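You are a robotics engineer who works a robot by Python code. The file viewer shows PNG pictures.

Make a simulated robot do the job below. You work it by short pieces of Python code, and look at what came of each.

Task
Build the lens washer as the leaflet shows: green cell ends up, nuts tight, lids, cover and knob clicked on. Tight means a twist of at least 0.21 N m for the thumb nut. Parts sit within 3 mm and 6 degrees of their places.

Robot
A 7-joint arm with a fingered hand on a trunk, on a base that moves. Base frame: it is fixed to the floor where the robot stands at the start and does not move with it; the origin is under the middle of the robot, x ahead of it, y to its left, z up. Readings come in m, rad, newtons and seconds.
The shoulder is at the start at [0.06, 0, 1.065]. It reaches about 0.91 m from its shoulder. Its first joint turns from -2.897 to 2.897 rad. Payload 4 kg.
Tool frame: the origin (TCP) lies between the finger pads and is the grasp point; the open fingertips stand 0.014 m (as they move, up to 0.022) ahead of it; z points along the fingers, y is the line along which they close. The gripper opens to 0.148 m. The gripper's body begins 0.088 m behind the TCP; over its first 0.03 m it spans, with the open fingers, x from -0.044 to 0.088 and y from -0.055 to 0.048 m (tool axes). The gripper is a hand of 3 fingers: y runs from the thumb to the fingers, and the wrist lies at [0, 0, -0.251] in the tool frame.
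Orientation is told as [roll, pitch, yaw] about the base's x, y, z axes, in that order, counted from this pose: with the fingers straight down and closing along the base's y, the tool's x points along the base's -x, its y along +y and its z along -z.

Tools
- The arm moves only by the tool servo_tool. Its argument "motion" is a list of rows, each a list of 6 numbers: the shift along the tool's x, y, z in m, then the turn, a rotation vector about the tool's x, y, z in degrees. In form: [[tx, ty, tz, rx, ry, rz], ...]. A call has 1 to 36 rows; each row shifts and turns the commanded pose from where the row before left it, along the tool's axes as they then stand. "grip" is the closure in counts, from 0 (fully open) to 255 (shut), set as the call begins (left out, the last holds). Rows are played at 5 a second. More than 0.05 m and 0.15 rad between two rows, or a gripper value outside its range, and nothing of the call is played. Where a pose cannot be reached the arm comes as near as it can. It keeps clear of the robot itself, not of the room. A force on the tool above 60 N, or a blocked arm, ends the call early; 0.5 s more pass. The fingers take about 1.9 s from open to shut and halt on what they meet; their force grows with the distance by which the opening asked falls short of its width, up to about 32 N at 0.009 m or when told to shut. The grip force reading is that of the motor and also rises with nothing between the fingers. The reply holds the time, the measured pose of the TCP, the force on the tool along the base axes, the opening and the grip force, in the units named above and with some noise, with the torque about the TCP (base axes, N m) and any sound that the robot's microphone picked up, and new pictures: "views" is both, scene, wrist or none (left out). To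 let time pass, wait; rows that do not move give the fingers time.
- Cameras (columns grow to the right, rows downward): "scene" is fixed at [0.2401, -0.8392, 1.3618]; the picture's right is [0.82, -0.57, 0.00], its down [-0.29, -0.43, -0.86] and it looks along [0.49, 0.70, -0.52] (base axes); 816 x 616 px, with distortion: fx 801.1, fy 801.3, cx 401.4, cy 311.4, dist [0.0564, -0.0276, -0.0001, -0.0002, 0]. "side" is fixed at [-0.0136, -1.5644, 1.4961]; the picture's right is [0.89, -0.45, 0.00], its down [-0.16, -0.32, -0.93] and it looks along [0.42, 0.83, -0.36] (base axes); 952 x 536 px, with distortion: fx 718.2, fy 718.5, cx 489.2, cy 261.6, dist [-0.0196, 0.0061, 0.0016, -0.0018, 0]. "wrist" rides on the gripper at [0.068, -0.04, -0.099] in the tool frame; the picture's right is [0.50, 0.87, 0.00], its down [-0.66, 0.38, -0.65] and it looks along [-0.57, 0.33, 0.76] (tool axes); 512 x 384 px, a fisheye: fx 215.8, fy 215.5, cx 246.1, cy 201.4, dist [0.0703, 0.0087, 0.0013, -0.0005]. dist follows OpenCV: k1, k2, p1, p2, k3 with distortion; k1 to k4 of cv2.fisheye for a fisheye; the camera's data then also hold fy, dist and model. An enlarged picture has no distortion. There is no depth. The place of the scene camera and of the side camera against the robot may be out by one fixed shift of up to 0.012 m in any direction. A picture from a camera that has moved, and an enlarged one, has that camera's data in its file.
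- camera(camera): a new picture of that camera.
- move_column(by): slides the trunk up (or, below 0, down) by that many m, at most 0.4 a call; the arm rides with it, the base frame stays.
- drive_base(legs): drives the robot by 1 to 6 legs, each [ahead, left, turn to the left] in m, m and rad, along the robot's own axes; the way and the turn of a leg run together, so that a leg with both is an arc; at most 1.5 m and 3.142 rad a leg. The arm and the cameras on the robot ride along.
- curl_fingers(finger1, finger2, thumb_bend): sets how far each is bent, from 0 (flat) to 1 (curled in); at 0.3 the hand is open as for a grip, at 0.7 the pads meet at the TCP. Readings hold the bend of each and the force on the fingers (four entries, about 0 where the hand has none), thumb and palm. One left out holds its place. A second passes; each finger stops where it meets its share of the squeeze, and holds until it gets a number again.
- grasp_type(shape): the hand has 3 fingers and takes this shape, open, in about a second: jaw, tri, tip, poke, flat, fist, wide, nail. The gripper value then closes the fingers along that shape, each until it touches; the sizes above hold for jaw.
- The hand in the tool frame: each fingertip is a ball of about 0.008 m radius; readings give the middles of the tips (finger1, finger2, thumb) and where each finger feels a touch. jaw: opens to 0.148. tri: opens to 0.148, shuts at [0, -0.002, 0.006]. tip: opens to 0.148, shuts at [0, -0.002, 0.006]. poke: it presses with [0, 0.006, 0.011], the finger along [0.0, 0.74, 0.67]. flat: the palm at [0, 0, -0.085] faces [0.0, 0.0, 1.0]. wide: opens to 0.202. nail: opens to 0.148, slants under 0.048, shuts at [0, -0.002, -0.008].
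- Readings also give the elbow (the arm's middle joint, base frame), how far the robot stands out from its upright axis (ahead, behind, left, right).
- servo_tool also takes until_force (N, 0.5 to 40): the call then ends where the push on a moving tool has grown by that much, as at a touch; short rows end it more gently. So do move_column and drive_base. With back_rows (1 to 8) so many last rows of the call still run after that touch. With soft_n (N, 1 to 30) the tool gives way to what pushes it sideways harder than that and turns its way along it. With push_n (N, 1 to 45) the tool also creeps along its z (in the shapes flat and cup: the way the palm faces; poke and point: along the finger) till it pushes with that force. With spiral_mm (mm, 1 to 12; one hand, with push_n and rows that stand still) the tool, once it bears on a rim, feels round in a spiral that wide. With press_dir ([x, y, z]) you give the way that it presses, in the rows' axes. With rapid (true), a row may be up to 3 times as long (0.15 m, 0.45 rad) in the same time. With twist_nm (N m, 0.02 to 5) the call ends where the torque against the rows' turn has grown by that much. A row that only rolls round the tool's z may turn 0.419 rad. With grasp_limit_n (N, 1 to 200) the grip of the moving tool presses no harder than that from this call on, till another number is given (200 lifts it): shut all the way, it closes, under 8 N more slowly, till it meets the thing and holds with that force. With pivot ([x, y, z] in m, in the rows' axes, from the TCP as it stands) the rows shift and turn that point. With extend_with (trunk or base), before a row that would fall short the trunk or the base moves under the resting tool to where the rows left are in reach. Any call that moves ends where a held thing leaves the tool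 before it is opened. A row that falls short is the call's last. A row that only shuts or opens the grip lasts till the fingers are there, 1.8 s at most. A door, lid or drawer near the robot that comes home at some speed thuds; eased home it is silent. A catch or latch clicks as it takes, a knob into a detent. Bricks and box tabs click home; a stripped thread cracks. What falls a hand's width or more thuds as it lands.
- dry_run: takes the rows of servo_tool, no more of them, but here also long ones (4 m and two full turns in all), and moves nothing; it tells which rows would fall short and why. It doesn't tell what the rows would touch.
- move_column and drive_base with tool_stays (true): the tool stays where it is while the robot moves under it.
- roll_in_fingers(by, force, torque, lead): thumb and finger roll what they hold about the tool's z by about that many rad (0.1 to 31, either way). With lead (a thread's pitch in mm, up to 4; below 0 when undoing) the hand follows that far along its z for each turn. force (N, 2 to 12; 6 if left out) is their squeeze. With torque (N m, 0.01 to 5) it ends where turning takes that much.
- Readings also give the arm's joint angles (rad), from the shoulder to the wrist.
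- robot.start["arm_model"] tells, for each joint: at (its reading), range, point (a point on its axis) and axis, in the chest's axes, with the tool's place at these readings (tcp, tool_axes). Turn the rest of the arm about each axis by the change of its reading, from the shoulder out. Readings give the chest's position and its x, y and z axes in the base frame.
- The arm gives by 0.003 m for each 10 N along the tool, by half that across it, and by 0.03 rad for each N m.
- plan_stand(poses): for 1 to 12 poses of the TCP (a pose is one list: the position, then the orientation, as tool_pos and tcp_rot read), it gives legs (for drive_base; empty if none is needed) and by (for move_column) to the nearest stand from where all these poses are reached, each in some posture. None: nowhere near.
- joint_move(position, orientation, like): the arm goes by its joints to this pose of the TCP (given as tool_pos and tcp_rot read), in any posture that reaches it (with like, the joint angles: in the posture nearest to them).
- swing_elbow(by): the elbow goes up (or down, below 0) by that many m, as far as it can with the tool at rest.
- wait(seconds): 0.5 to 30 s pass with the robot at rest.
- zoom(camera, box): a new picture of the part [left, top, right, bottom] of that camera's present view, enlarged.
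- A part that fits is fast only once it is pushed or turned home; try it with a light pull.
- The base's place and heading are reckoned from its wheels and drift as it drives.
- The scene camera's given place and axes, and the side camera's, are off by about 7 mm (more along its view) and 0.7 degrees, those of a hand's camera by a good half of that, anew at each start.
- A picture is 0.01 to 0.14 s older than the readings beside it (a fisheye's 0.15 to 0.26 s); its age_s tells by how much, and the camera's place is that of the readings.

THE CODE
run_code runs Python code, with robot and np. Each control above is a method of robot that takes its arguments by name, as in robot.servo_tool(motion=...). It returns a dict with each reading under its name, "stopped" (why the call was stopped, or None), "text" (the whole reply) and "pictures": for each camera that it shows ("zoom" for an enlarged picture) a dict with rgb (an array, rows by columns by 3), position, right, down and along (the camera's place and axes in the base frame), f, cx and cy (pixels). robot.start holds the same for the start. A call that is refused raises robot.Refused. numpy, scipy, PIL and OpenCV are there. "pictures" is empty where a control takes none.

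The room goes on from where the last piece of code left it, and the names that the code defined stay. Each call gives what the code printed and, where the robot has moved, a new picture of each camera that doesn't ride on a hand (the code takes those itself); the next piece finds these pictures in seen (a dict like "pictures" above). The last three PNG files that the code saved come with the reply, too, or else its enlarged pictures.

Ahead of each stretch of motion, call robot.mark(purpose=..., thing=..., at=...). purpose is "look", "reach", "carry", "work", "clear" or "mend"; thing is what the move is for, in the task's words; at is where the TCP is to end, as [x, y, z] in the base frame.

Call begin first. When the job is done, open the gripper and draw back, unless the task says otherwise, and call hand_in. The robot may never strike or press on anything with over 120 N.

Request:
begin()

```text
The code runs in /workdir/runs/start0.
clock: 0.0
tool_pos: [0.3203, -0.2799, 1.003]
tcp_rot: [0.002, 0.002, 0.0]
force: [-0.1, -0.2, 0.0]
torque: [-0.03, 0.01, -0.01]
gripper_width: 0.1482
finger_force: 0.0
shape: jaw
bend: [0.3, 0.3, 0.3]
finger forces: [0.1, 0.0, 0.0, 0.0, 0.0, 0.0]
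fingertips: [[0.0714, 0.0416, 0.0051], [-0.0707, 0.041, 0.0059], [-0.0003, -0.0823, 0.0056]]
joint angles: [1.257, 0.173, 0.483, 1.967, -0.094, 1.025, -2.3]
elbow: [0.105, -0.0818, 1.3909]
trunk travel left (down, up): [-0.5, 0.09]
robot x, y, heading: [0.0031, -0.0037, -0.001]
stands out: [0.404, 0.285, 0.31, 0.37]
chest position: [-0.0007, 0.0001, 1.065]
chest axes: [[1.0, 0.0, 0.0], [0.0, 1.0, 0.0], [0.0, 0.0, 1.0]]
at 0 s; pictures: scene, side
```

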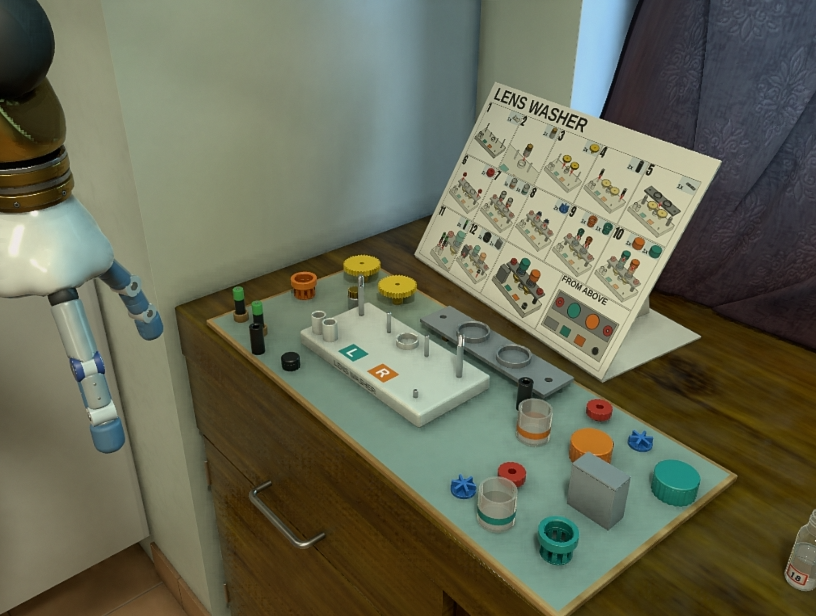

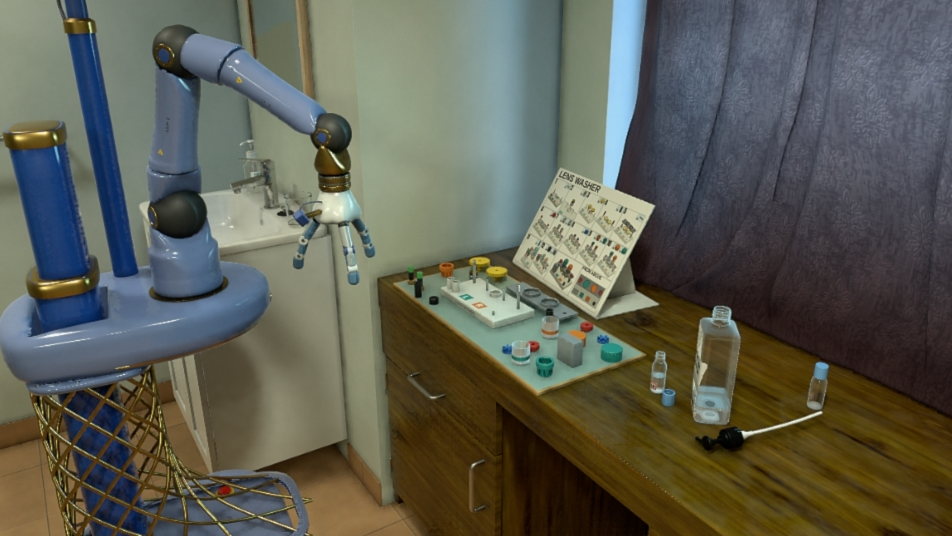

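```python
import json, os
from PIL import Image
print(os.getcwd())
print({k:(v if k!='pictures' else list(v.keys())) for k,v in robot.start.items()})
print({k:v for k,v in robot.start['pictures']['scene'].items() if k!='rgb'})
z=robot.zoom(camera='scene',box=[400,70,730,390])
print({k:v for k,v in z['pictures']['zoom'].items() if k!='rgb'}, z['pictures']['zoom']['rgb'].shape)
```

```text
/workdir/runs/start0
{'stopped': None, 'text': 'clock: 0.0\ntool_pos: [0.3203, -0.2799, 1.003]\ntcp_rot: [0.002, 0.002, 0.0]\nforce: [-0.1, -0.2, 0.0]\ntorque: [-0.03, 0.01, -0.01]\ngripper_width: 0.1482\nfinger_force: 0.0\nshape: jaw\nbend: [0.3, 0.3, 0.3]\nfinger forces: [0.1, 0.0, 0.0, 0.0, 0.0, 0.0]\nfingertips: [[0.0714, 0.0416, 0.0051], [-0.0707, 0.041, 0.0059], [-0.0003, -0.0823, 0.0056]]\njoint angles: [1.257, 0.173, 0.483, 1.967, -0.094, 1.025, -2.3]\nelbow: [0.105, -0.0818, 1.3909]\ntrunk travel left (down, up): [-0.5, 0.09]\nrobot x, y, heading: [0.0031, -0.0037, -0.001]\nstands out: [0.404, 0.285, 0.31, 0.37]\nchest position: [-0.0007, 0.0001, 1.065]\nchest axes: [[1.0, 0.0, 0.0], [0.0, 1.0, 0.0], [0.0, 0.0, 1.0]]', 'clock': 0.0, 'tool_pos': [0.3203, -0.2799, 1.003], 'tcp_rot': [0.002, 0.002, 0.0], 'force': [-0.1, -0.2, 0.0], 'torque': [-0.03, 0.01, -0.01], 'gripper_width': 0.1482, 'finger_force': 0.0, 'shape': 'jaw', 'bend': [0.3, 0.3, 0.3], 'finger forces': [0.1, 0.0, 0.0, 0.0, 0.0, 0.0], 'fingertips': [[0.0714, 0.0416, 0.0051], [-0.0707, 0.041, 0.0059], [-0.0003, -0.0823, 0.0056]], 'joint angles': [1.257, 0.173, 0.483, 1.967, -0.094, 1.025, -2.3], 'elbow': [0.105, -0.0818, 1.3909], 'trunk travel left (down, up)': [-0.5, 0.09], 'robot x, y, heading': [0.0031, -0.0037, -0.001], 'stands out': [0.404, 0.285, 0.31, 0.37], 'chest position': [-0.0007, 0.0001, 1.065], 'chest axes':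 [[1.0, 0.0, 0.0], [0.0, 1.0, 0.0], [0.0, 0.0, 1.0]], 'pictures': ['scene', 'wrist', 'side'], 'arm_model': {'at': [1.25611, 0.17209, 0.48346, 1.96699, -0.09355, 1.02398, -2.30104], 'range': [[-2.86234, 2.86234], [-1.46608, 2.05949], [-2.56563, 2.56563], [0.03491, 2.56563], [-2.86234, 2.86234], [-2.00713, 2.00713], [-3.00197, 3.00197]], 'point': [[0.06, 0.0, -0.1617], [0.06, 0.0, 0.0002], [0.0653, -0.0164, 0.0997], [0.1038, -0.0798, 0.3263], [0.1815, -0.1539, 0.3035], [0.3215, -0.2792, 0.1891], [0.3214, -0.2792, 0.1191]], 'axis': [[0.0, 0.0, -1.0], [0.9509, 0.3095, 0.0], [0.053, -0.1628, 0.9852], [0.7001, 0.7096, 0.0796], [0.6364, -0.5696, -0.5201], [0.6668, 0.7452, -0.0003], [-0.0003, 0.0, -1.0]], 'slides': [False, False, False, False, False, False, False], 'tcp': [0.3214, -0.2792, -0.0615], 'tool_axes': [[-1.0, -0.0004, 0.0003], [-0.0004, 1.0, 0.0], [-0.0003, 0.0, -1.0]]}}
{'position': array([ 0.2401, -0.8392,  1.3618]), 'right': array([ 0.8231, -0.5679,  0.    ]), 'down': array([-0.2935, -0.4254, -0.8561]), 'along': array([ 0.4861,  0.7047, -0.5168]), 'f': 801.1, 'cx': 401.4, 'cy': 311.4, 'fy': 801.3, 'dist': array([ 0.0564, -0.0276, -0.0001, -0.0002,  0.    ]), 'model': 'radial', 'age_s': 0.095}
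{'position': array([ 0.2401, -0.8392,  1.3618]), 'right': array([ 0.8231, -0.5679,  0.    ]), 'down': array([-0.2935, -0.4254, -0.8561]), 'along': array([ 0.4861,  0.7047, -0.5168]), 'f': 1538.5, 'cx': 96.4, 'cy': 461.1, 'age_s': 0.095} (612, 816, 3)
at 0 s; pictures: 002_zoom.png
```

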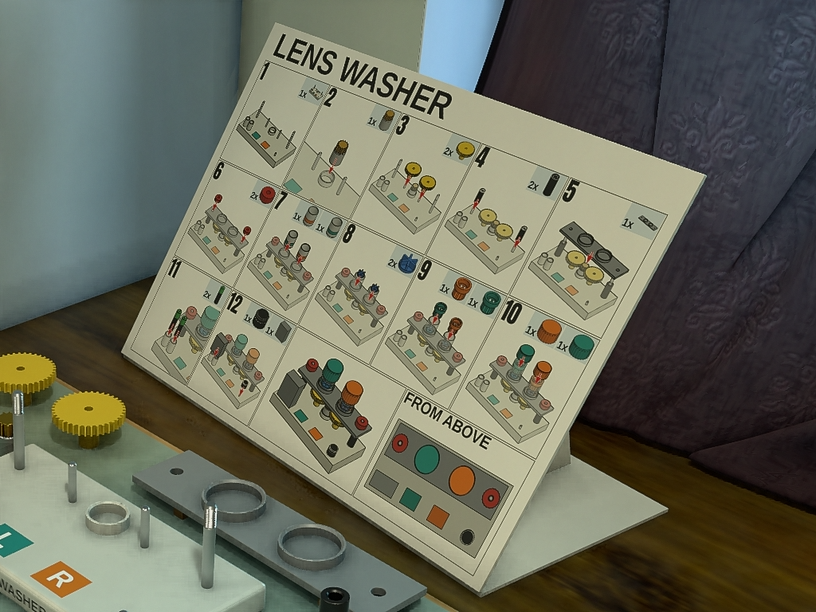

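```python
def zoom(cam,box,name=None):
    z=robot.zoom(camera=cam,box=[int(b) for b in box])['pictures']['zoom']
    if name: Image.fromarray(z['rgb']).save(name)
    return z
a=zoom('scene',[455,95,591,197],'l1.png')
b=zoom('scene',[530,120,666,222],'l2.png')
c=zoom('scene',[595,150,731,252],'l3.png')
```

```text
at 0 s; pictures: l1.png, l2.png, l3.png
```

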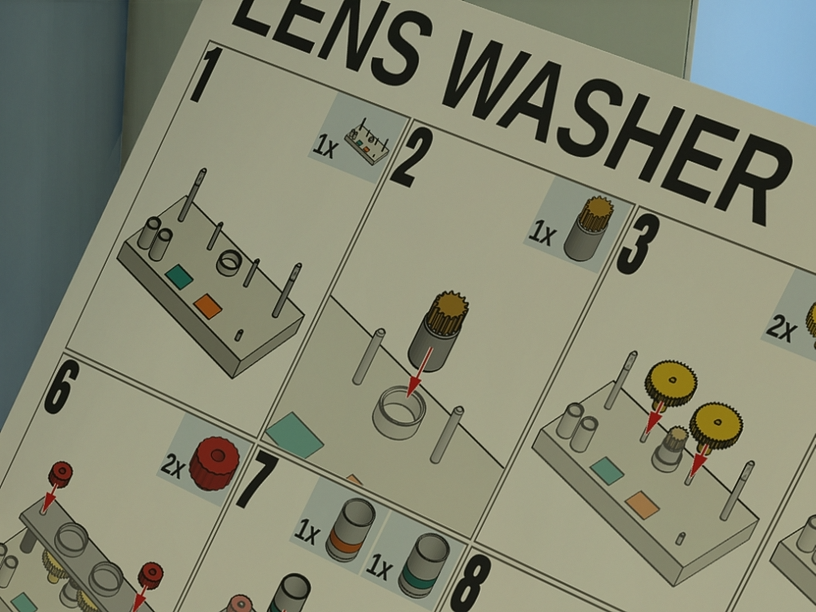

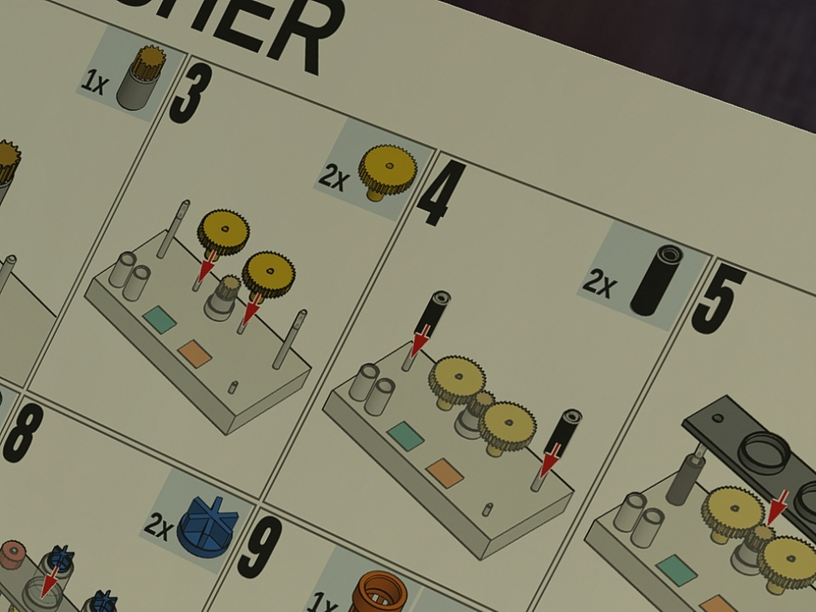

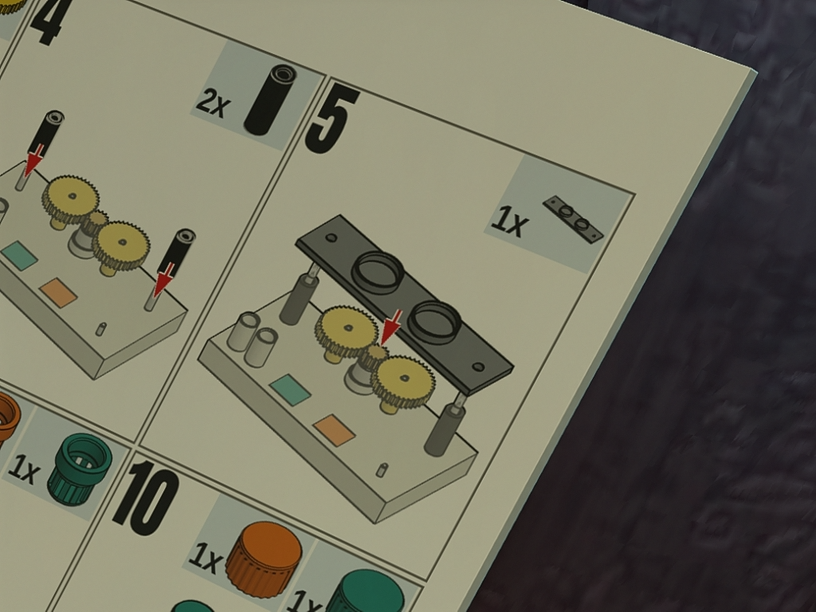

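```python
a=zoom('scene',[430,145,566,247],'l4.png')
b=zoom('scene',[500,180,636,282],'l5.png')
c=zoom('scene',[560,215,696,317],'l6.png')
```

```text
at 0 s; pictures: l4.png, l5.png, l6.png
```

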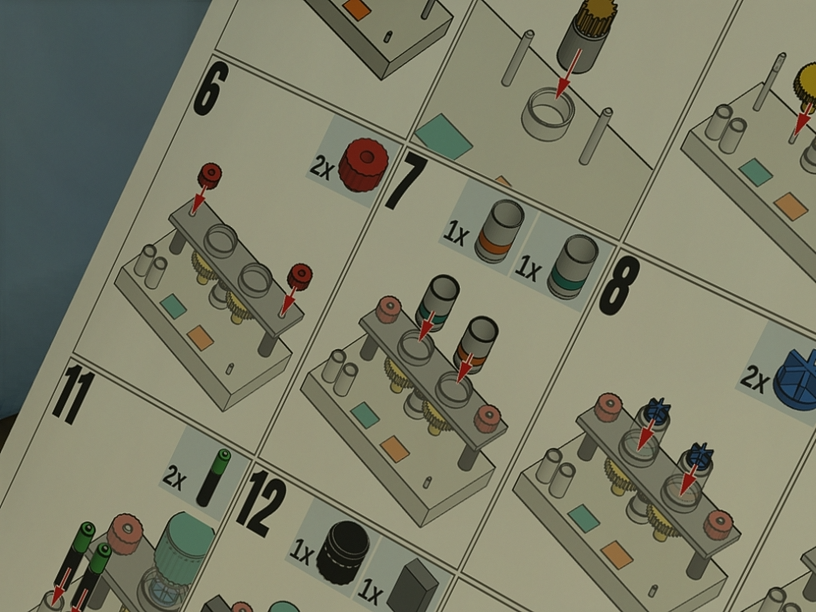

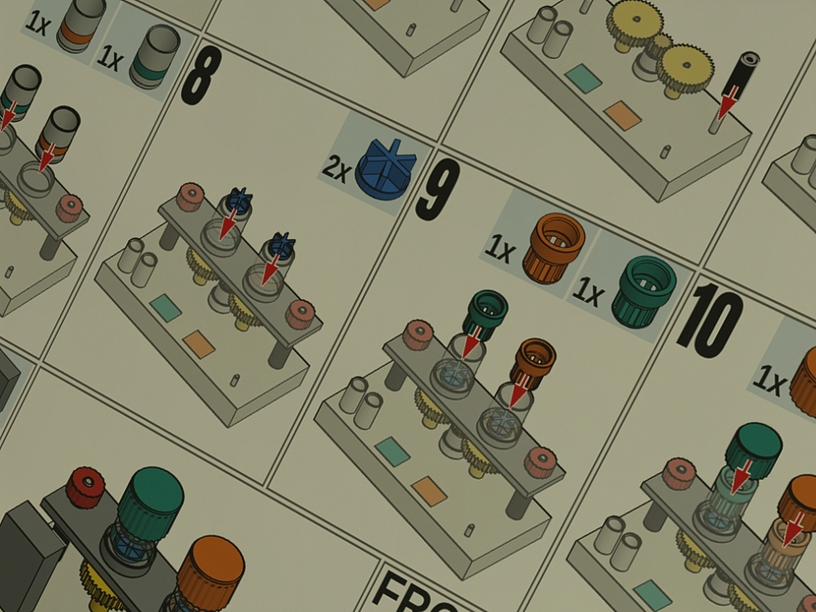

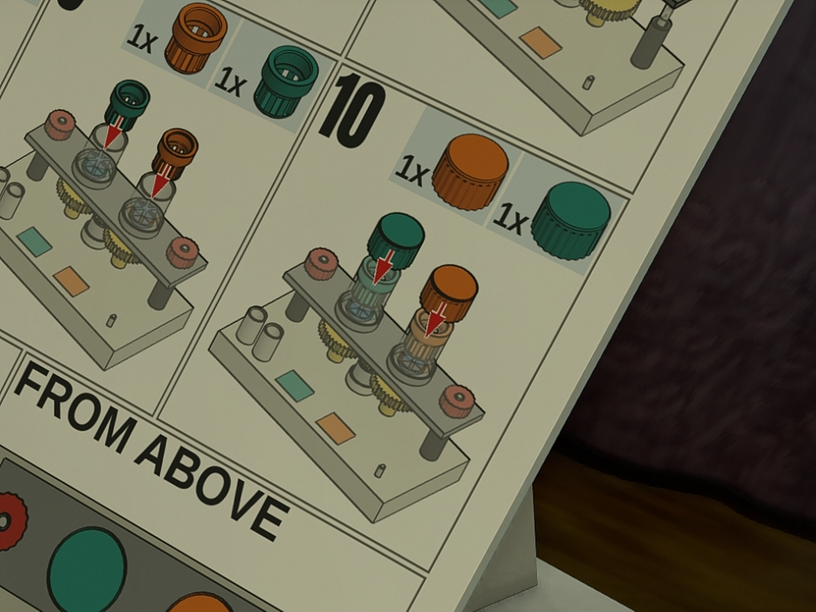

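```python
a=zoom('scene',[405,195,541,297],'l7.png')
b=zoom('scene',[460,230,596,332],'l8.png')
c=zoom('scene',[520,270,656,372],'l9.png')
```

```text
at 0 s; pictures: l7.png, l8.png, l9.png
```

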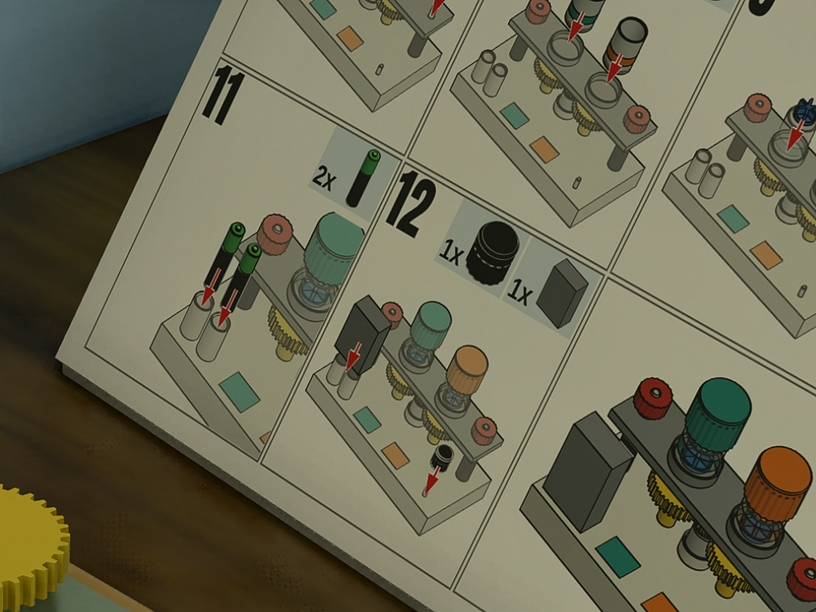

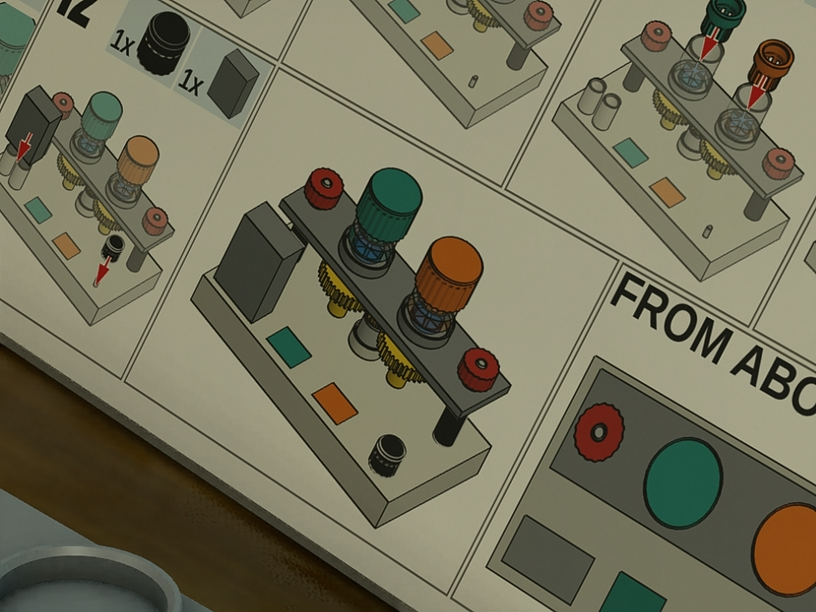

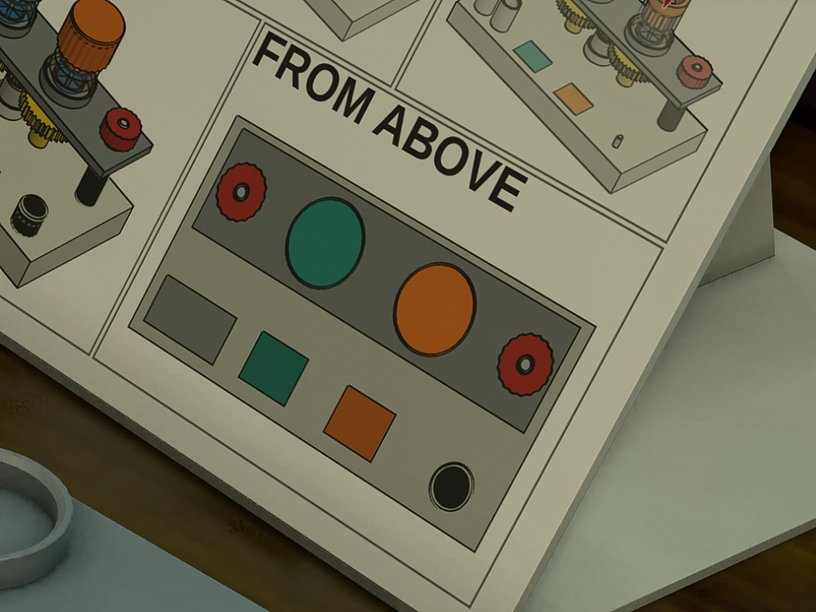

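```python
Z={}
Z['a']=zoom('scene',[205,245,341,347],'p1.png')
Z['b']=zoom('scene',[300,240,436,342],'p2.png')
Z['c']=zoom('scene',[225,295,361,397],'p3.png')
```

```text
at 0 s; pictures: p1.png, p2.png, p3.png
```

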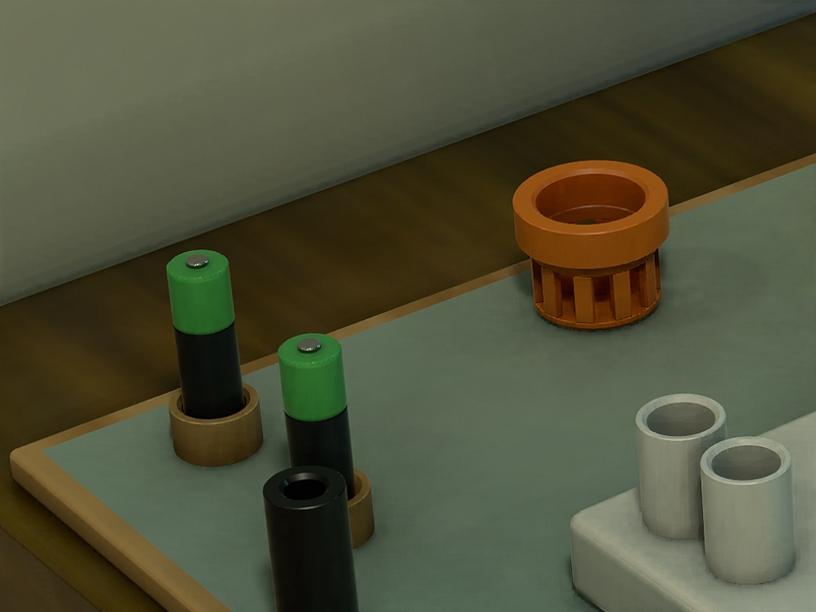

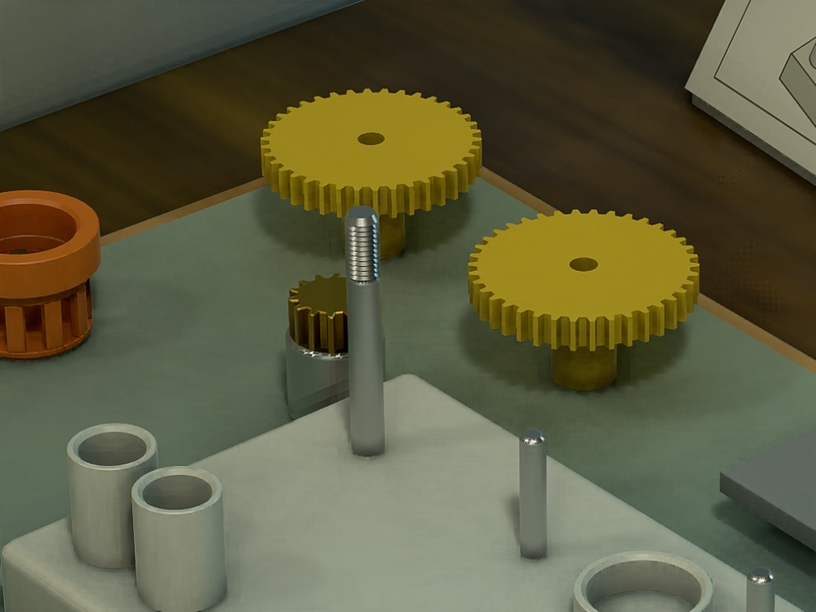

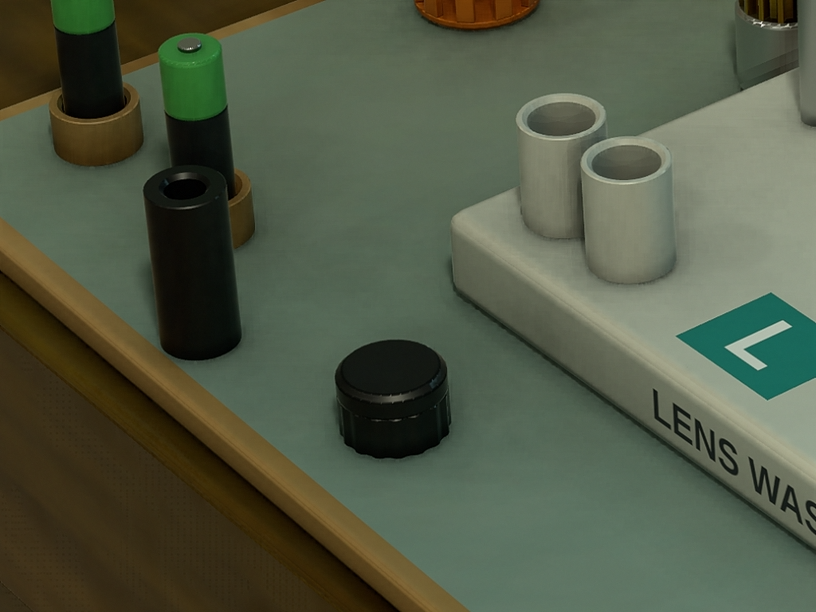

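```python
Z['d']=zoom('scene',[365,325,501,427],'p4.png')
Z['e']=zoom('scene',[410,295,586,427],'p5.png')
Z['f']=zoom('scene',[500,365,636,467],'p6.png')
```

```text
at 0 s; pictures: p4.png, p5.png, p6.png
```

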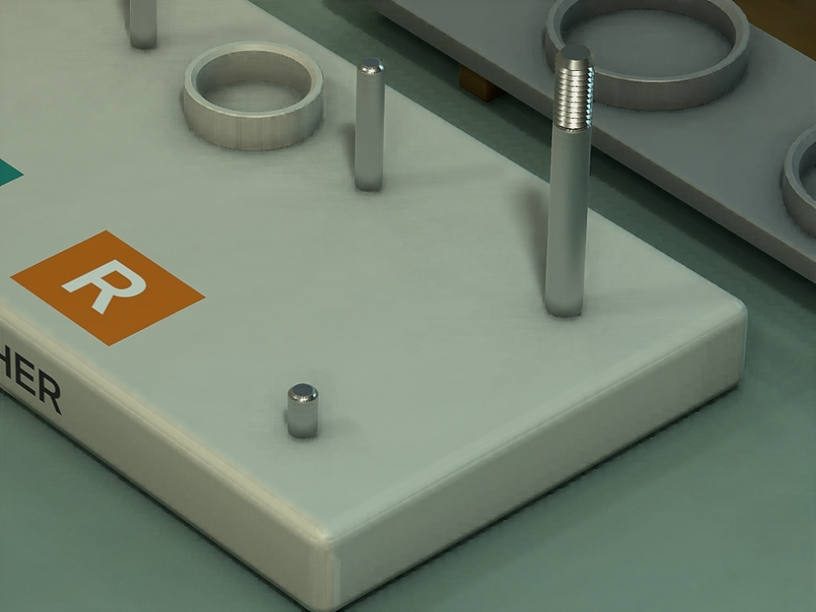

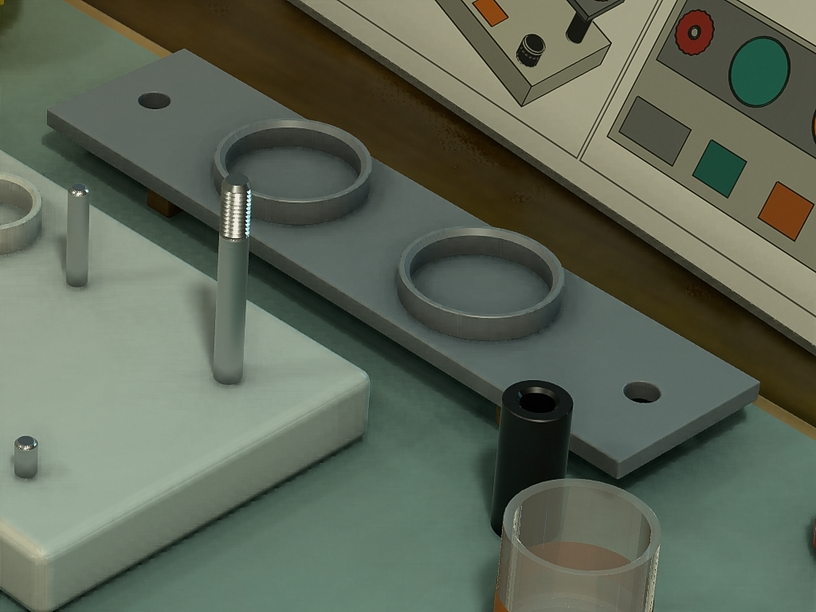

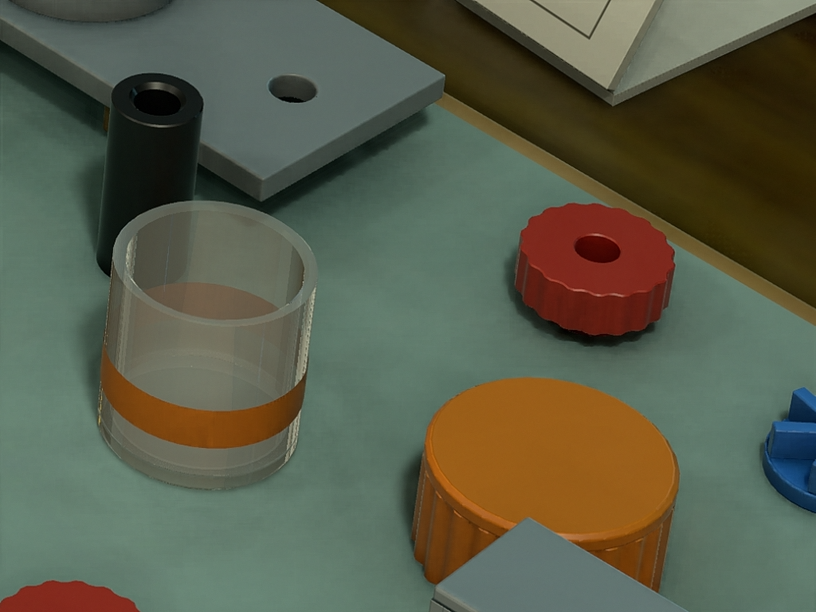

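```python
Z['g']=zoom('scene',[440,445,576,547],'p7.png')
Z['h']=zoom('scene',[560,410,716,527],'p8.png')
Z['i']=zoom('scene',[510,470,646,572],'p9.png')
```

```text
at 0 s; pictures: p7.png, p8.png, p9.png
```

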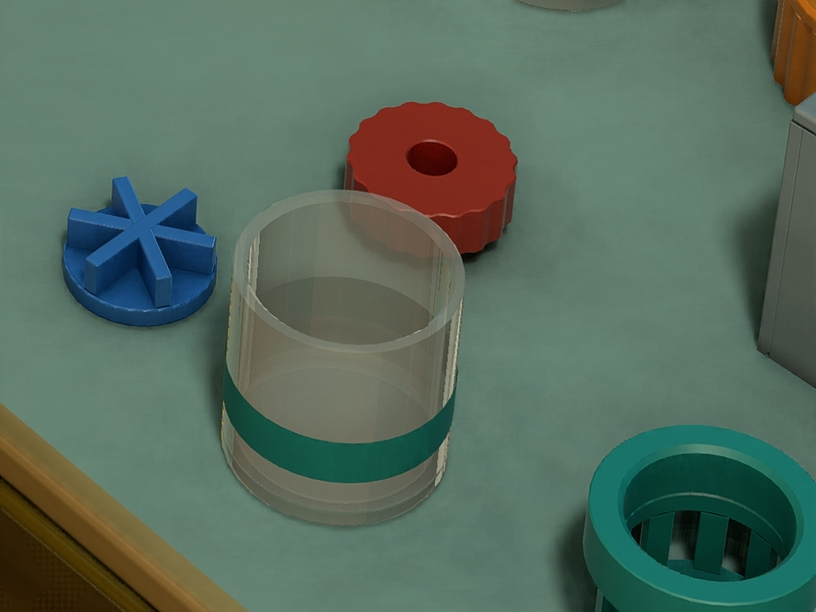

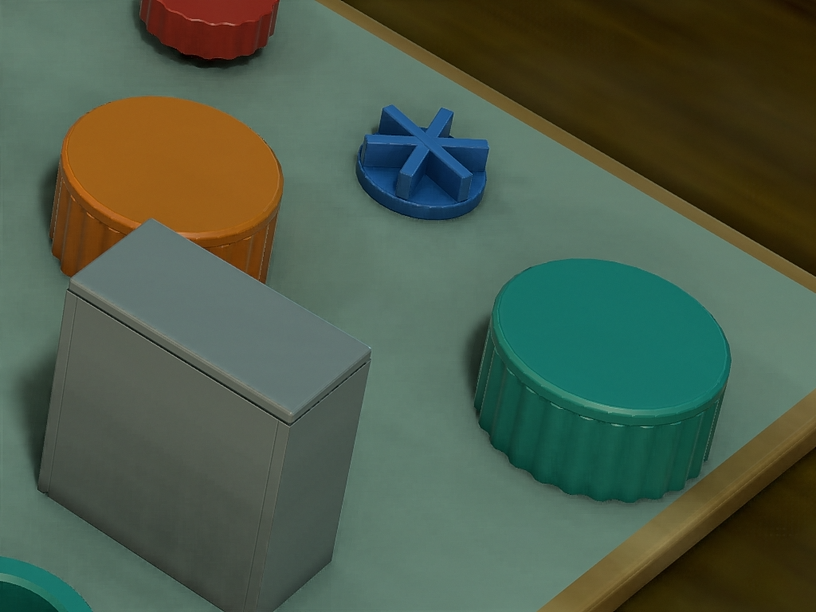

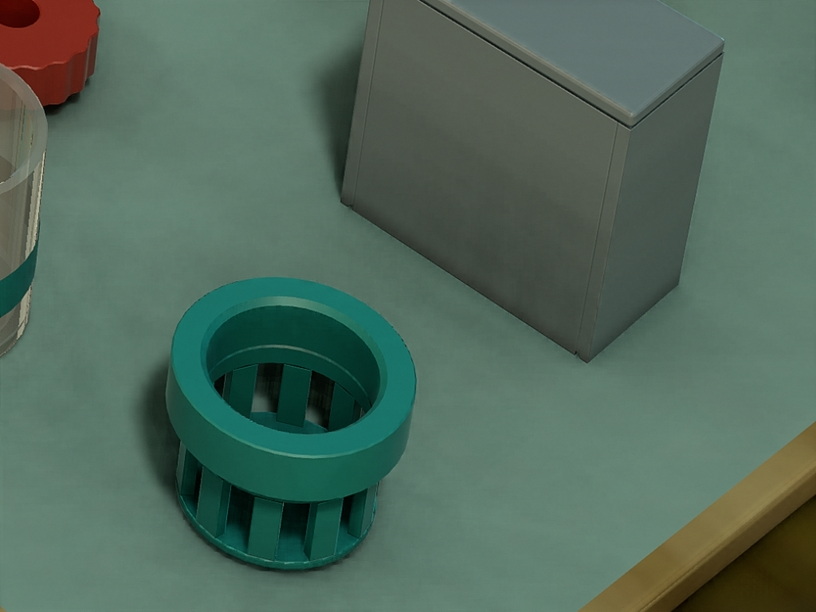

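```python
Z['s1']=zoom('side',[385,240,544,330],'s1.png')
Z['s2']=zoom('side',[480,295,639,385],'s2.png')
w=robot.camera(camera='wrist')['pictures']['wrist']
Image.fromarray(w['rgb']).resize((1024,768),Image.LANCZOS).save('w0.png')
print({k:v for k,v in w.items() if k!='rgb'})
print({k:v for k,v in Z['s1'].items() if k!='rgb'})
```

```text
{'position': array([ 0.2523, -0.3187,  1.1026]), 'right': array([-5.009e-01,  8.655e-01,  2.000e-04]), 'down': array([0.6552, 0.379 , 0.6535]), 'along': array([ 0.5655,  0.3275, -0.757 ]), 'f': 215.8, 'cx': 246.1, 'cy': 201.4, 'fy': 215.5, 'dist': array([ 0.0703,  0.0087,  0.0013, -0.0005]), 'model': 'fisheye', 'age_s': 0.227}
{'position': array([-0.0136, -1.5644,  1.4961]), 'right': array([ 0.8935, -0.449 ,  0.    ]), 'down': array([-0.1609, -0.3202, -0.9336]), 'along': array([ 0.4192,  0.8342, -0.3583]), 'f': 4283.4, 'cx': 622.9, 'cy': 129.0, 'age_s': 0.093}
at 0 s; pictures: s1.png, s2.png, w0.png
```

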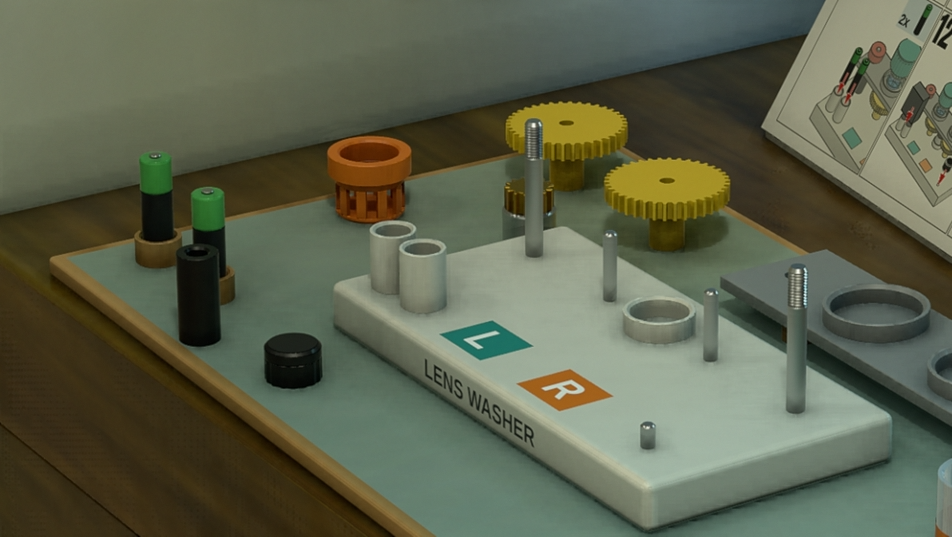

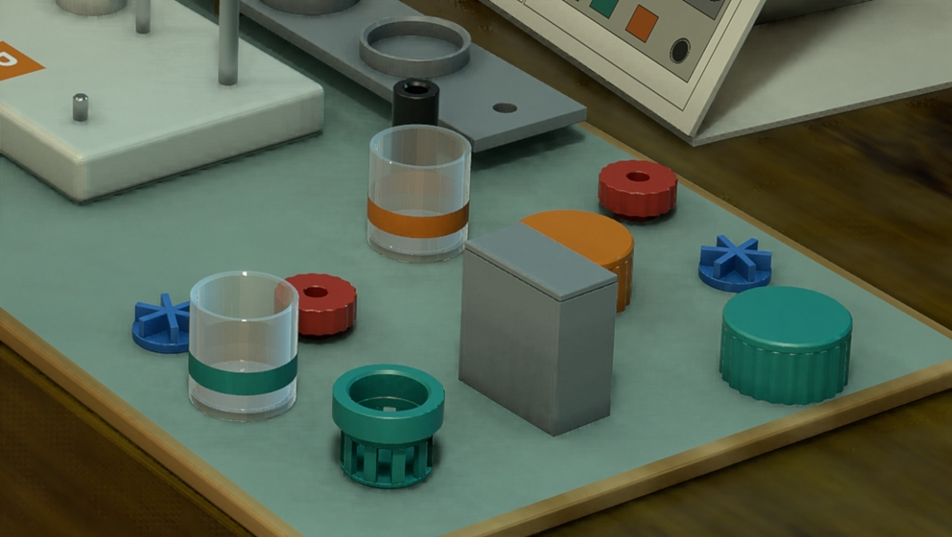

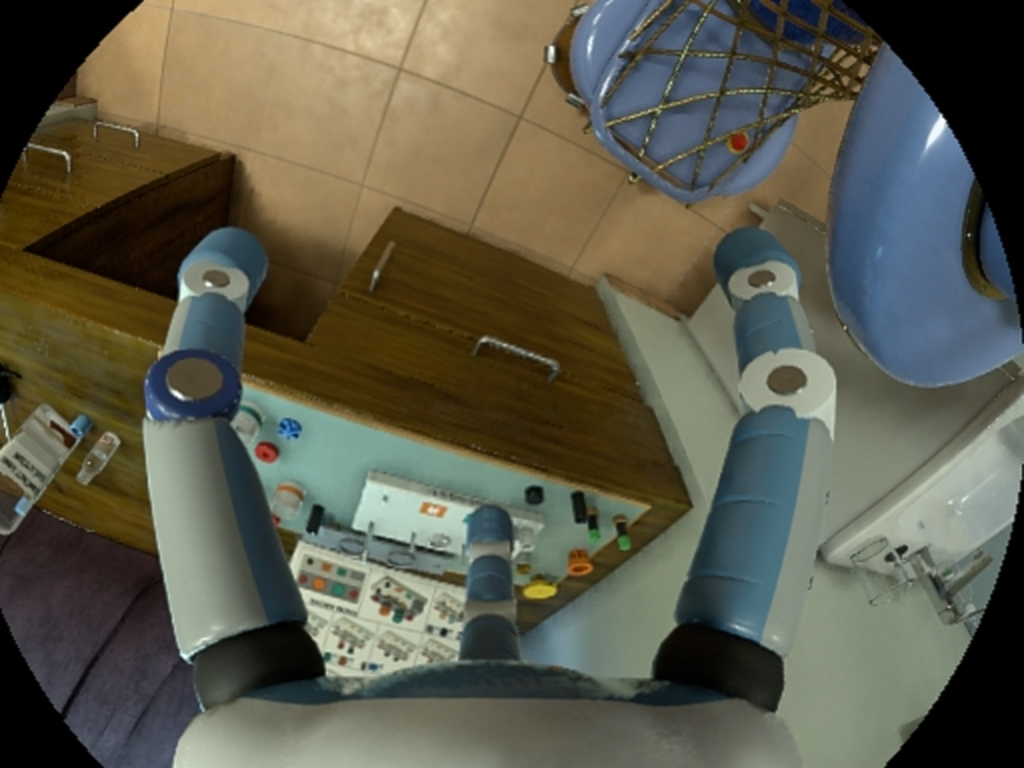

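```python
Z['w1']=zoom('wrist',[236,225,336,300],'w1.png')
Z['w2']=zoom('wrist',[160,220,260,295],'w2.png')
Z['w3']=zoom('wrist',[105,190,205,265],'w3.png')
for k in ['w1','w2','w3']:
    print({kk:v for kk,v in Z[k].items() if kk!='rgb'},Z[k]['rgb'].shape)
print(os.listdir('.'))
```

```text
{'position': array([ 0.2523, -0.3187,  1.1026]), 'right': array([-5.009e-01,  8.655e-01,  2.000e-04]), 'down': array([0.6552, 0.379 , 0.6535]), 'along': array([ 0.5655,  0.3275, -0.757 ]), 'f': 997.7, 'cx': 49.5, 'cy': -52.9, 'age_s': 0.227} (512, 512, 3)
{'position': array([ 0.2523, -0.3187,  1.1026]), 'right': array([-5.009e-01,  8.655e-01,  2.000e-04]), 'down': array([0.6552, 0.379 , 0.6535]), 'along': array([ 0.5655,  0.3275, -0.757 ]), 'f': 1009.6, 'cx': 443.3, 'cy': -29.2, 'age_s': 0.227} (512, 512, 3)
{'position': array([ 0.2523, -0.3187,  1.1026]), 'right': array([-5.009e-01,  8.655e-01,  2.000e-04]), 'down': array([0.6552, 0.379 , 0.6535]), 'along': array([ 0.5655,  0.3275, -0.757 ]), 'f': 908.7, 'cx': 686.8, 'cy': 127.8, 'age_s': 0.227} (512, 512, 3)
['l1.png', 'p1.png', 'p3.png', 'now.json', '.link', 'w2.png', 'l2.png', '.new', 'l6.png', 'p5.png', 'l3.png', 'p9.png', 'p2.png', 'l9.png', 'p7.png', '.mark', '.shown', 's2.png', 's1.png', 'p8.png', 'p4.png', 'p6.png', 'printed.txt', 'l4.png', 'w0.png', 'pics', 'l5.png', 'w3.png', 'w1.png', 'l8.png', 'l7.png']
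at 0 s; pictures: w1.png, w2.png, w3.png
```

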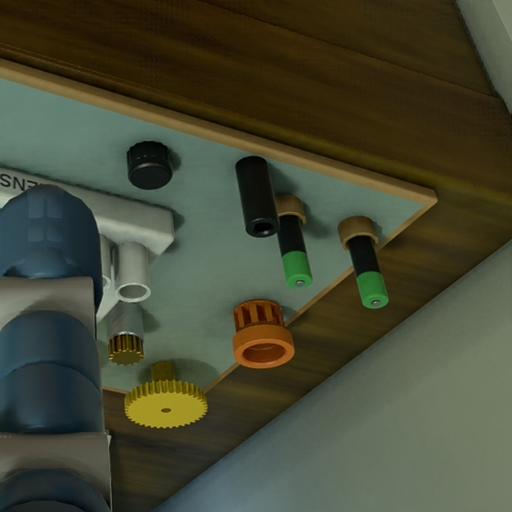

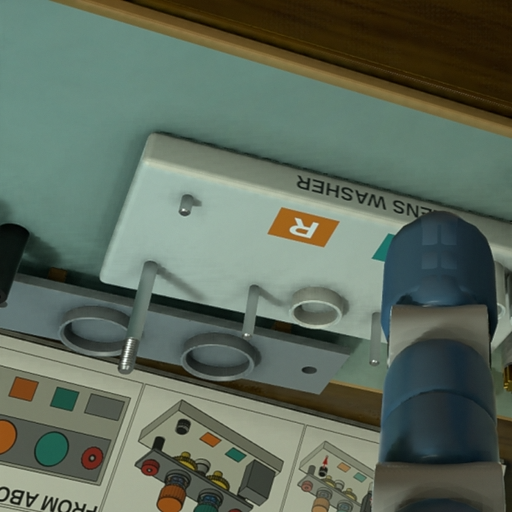

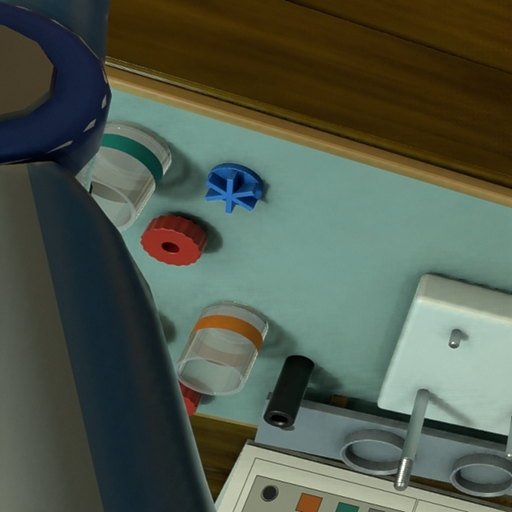

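```python
from scipy.spatial.transform import Rotation as Rot
from scipy.optimize import least_squares
import cv2
np.set_printoptions(precision=4,suppress=True,linewidth=150)
Z['p1'],Z['p2'],Z['p3'],Z['p4'],Z['p5'],Z['p6'],Z['p7'],Z['p8'],Z['p9']=[Z[k] for k in 'abcdefghi']
def camR(c): return np.array([c['right'],c['down'],c['along']]).T
def ray(c,u,v):
    d=camR(c)@np.array([(u-c['cx'])/c['f'],(v-c['cy'])/c['f'],1.]); return np.array(c['position']),d/np.linalg.norm(d)
def tri(obs):
    A=np.zeros((3,3));b=np.zeros(3);rs=[]
    for c,u,v in obs:
        o,d=ray(c,u,v);M=np.eye(3)-np.outer(d,d);A+=M;b+=M@o;rs.append((o,M))
    p=np.linalg.solve(A,b)
    return p,[round(1000*np.linalg.norm(M@(p-o)),1) for o,M in rs]
OBS={
'cellA':[('p1',197,261),('s1',156,155),('w1',377,302)],
'cellB':[('p1',309,346),('s1',208,191),('w1',299,283)],
'sp1':[('p3',185,186),('s1',198,250),('w1',261,228)],
'baskO':[('p1',591,194),('s1',369,151),('w1',265,353)],
'gear1':[('p2',371,138),('s1',566,123),('w1',166,410)],
'gear2':[('p2',584,264),('s1',667,180)],
'postL':[('p2',361,212),('s1',534,121)],
'postR':[('p4',574,51),('s1',798,266),('w2',125,370),('w3',401,486)],
'axL':[('p2',533,435),('s1',610,232),('w2',374,363)],
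'axR':[('p4',371,63),('s1',711,291),('w2',247,335)],
'pin':[('p4',303,390),('s1',648,424),('w2',184,212),('w3',454,345)],
'ring':[('p4',253,79),('s1',659,310),('w2',316,310)],
'well1':[('p3',561,115),('s1',393,229),('w1',133,293)],
'well2':[('p3',626,160),('s1',423,247)],
'knob':[('p3',391,367),('s1',293,343),('w1',150,175)],
'holeL':[('p5',154,100),('w2',309,370)],
'holeR':[('p6',293,88),('s2',505,107)],
'sp2':[('p6',157,99),('s2',416,87),('w3',280,420)],
'nut1':[('p7',432,157),('s2',316,291),('w3',171,247)],
'nut2':[('p6',597,248),('s2',637,176)],
'imp1':[('p7',143,226),('s2',168,310),('w3',230,194)],
'imp2':[('p8',425,142),('s2',735,250)],
'motor':[('p2',332,294),('s1',528,187),('w1',126,355)],
'Rc1':[('p4',106,230),('s1',567,369),('w2',335,219)],
'Rc2':[('p4',206,297),('s1',613,396),('w2',268,234)],
}
for k,o in OBS.items():
    p,r=tri([(Z[n],u,v) for n,u,v in o]);print(k,p,r)
Z['f1']=zoom('scene',[60,270,260,470],'f1.png')
Z['f2']=zoom('side',[270,200,429,290],'f2.png')
```

```text
cellA [0.5954 0.0856 0.8161] [np.float64(7.2), np.float64(8.2), np.float64(2.3)]
cellB [0.5994 0.0344 0.8171] [np.float64(6.8), np.float64(8.1), np.float64(2.9)]
sp1 [ 0.5791 -0.0045  0.8079] [np.float64(6.4), np.float64(7.9), np.float64(3.0)]
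baskO [0.7005 0.0943 0.7967] [np.float64(8.2), np.float64(8.4), np.float64(2.1)]
gear1 [0.7933 0.0826 0.7982] [np.float64(8.5), np.float64(8.0), np.float64(2.5)]
gear2 [ 0.7829 -0.0336  0.8147] [np.float64(6.7), np.float64(6.7)]
postL [ 0.7085 -0.0571  0.8623] [np.float64(6.6), np.float64(6.6)]
postR [ 0.7473 -0.2166  0.8489] [np.float64(6.4), np.float64(7.0), np.float64(2.5), np.float64(2.0)]
axL [ 0.7298 -0.0881  0.8187] [np.float64(7.0), np.float64(7.3), np.float64(3.0)]
axR [ 0.7392 -0.16    0.8177] [np.float64(6.7), np.float64(7.0), np.float64(3.0)]
pin [ 0.68   -0.2209  0.7974] [np.float64(5.7), np.float64(7.7), np.float64(2.7), np.float64(2.8)]
ring [ 0.7344 -0.1237  0.7956] [np.float64(7.0), np.float64(6.9), np.float64(2.1)]
well1 [ 0.6552 -0.0342  0.8145] [np.float64(6.9), np.float64(7.8), np.float64(3.2)]
well2 [ 0.6507 -0.0727  0.8211] [np.float64(6.7), np.float64(6.7)]
knob [ 0.5996 -0.0566  0.7817] [np.float64(6.3), np.float64(7.8), np.float64(2.7)]
holeL [ 0.8325 -0.0833  0.7764] [np.float64(1.5), np.float64(1.5)]
holeR [ 0.8207 -0.2995  0.7955] [np.float64(5.1), np.float64(5.1)]
sp2 [ 0.7902 -0.2879  0.8046] [np.float64(6.5), np.float64(6.8), np.float64(4.3)]
nut1 [ 0.696  -0.3752  0.7794] [np.float64(5.2), np.float64(6.7), np.float64(4.5)]
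nut2 [ 0.8366 -0.3666  0.7917] [np.float64(4.9), np.float64(4.9)]
imp1 [ 0.6456 -0.357   0.7751] [np.float64(5.2), np.float64(7.1), np.float64(4.1)]
imp2 [ 0.84   -0.4251  0.7862] [np.float64(4.5), np.float64(4.5)]
motor [0.7433 0.0191 0.7984] [np.float64(7.7), np.float64(7.7), np.float64(2.1)]
Rc1 [ 0.6841 -0.1385  0.7804] [np.float64(9.6), np.float64(6.2), np.float64(6.2)]
Rc2 [ 0.6884 -0.1738  0.7875] [np.float64(6.3), np.float64(7.5), np.float64(4.0)]
at 0 s; pictures: f1.png, f2.png
```

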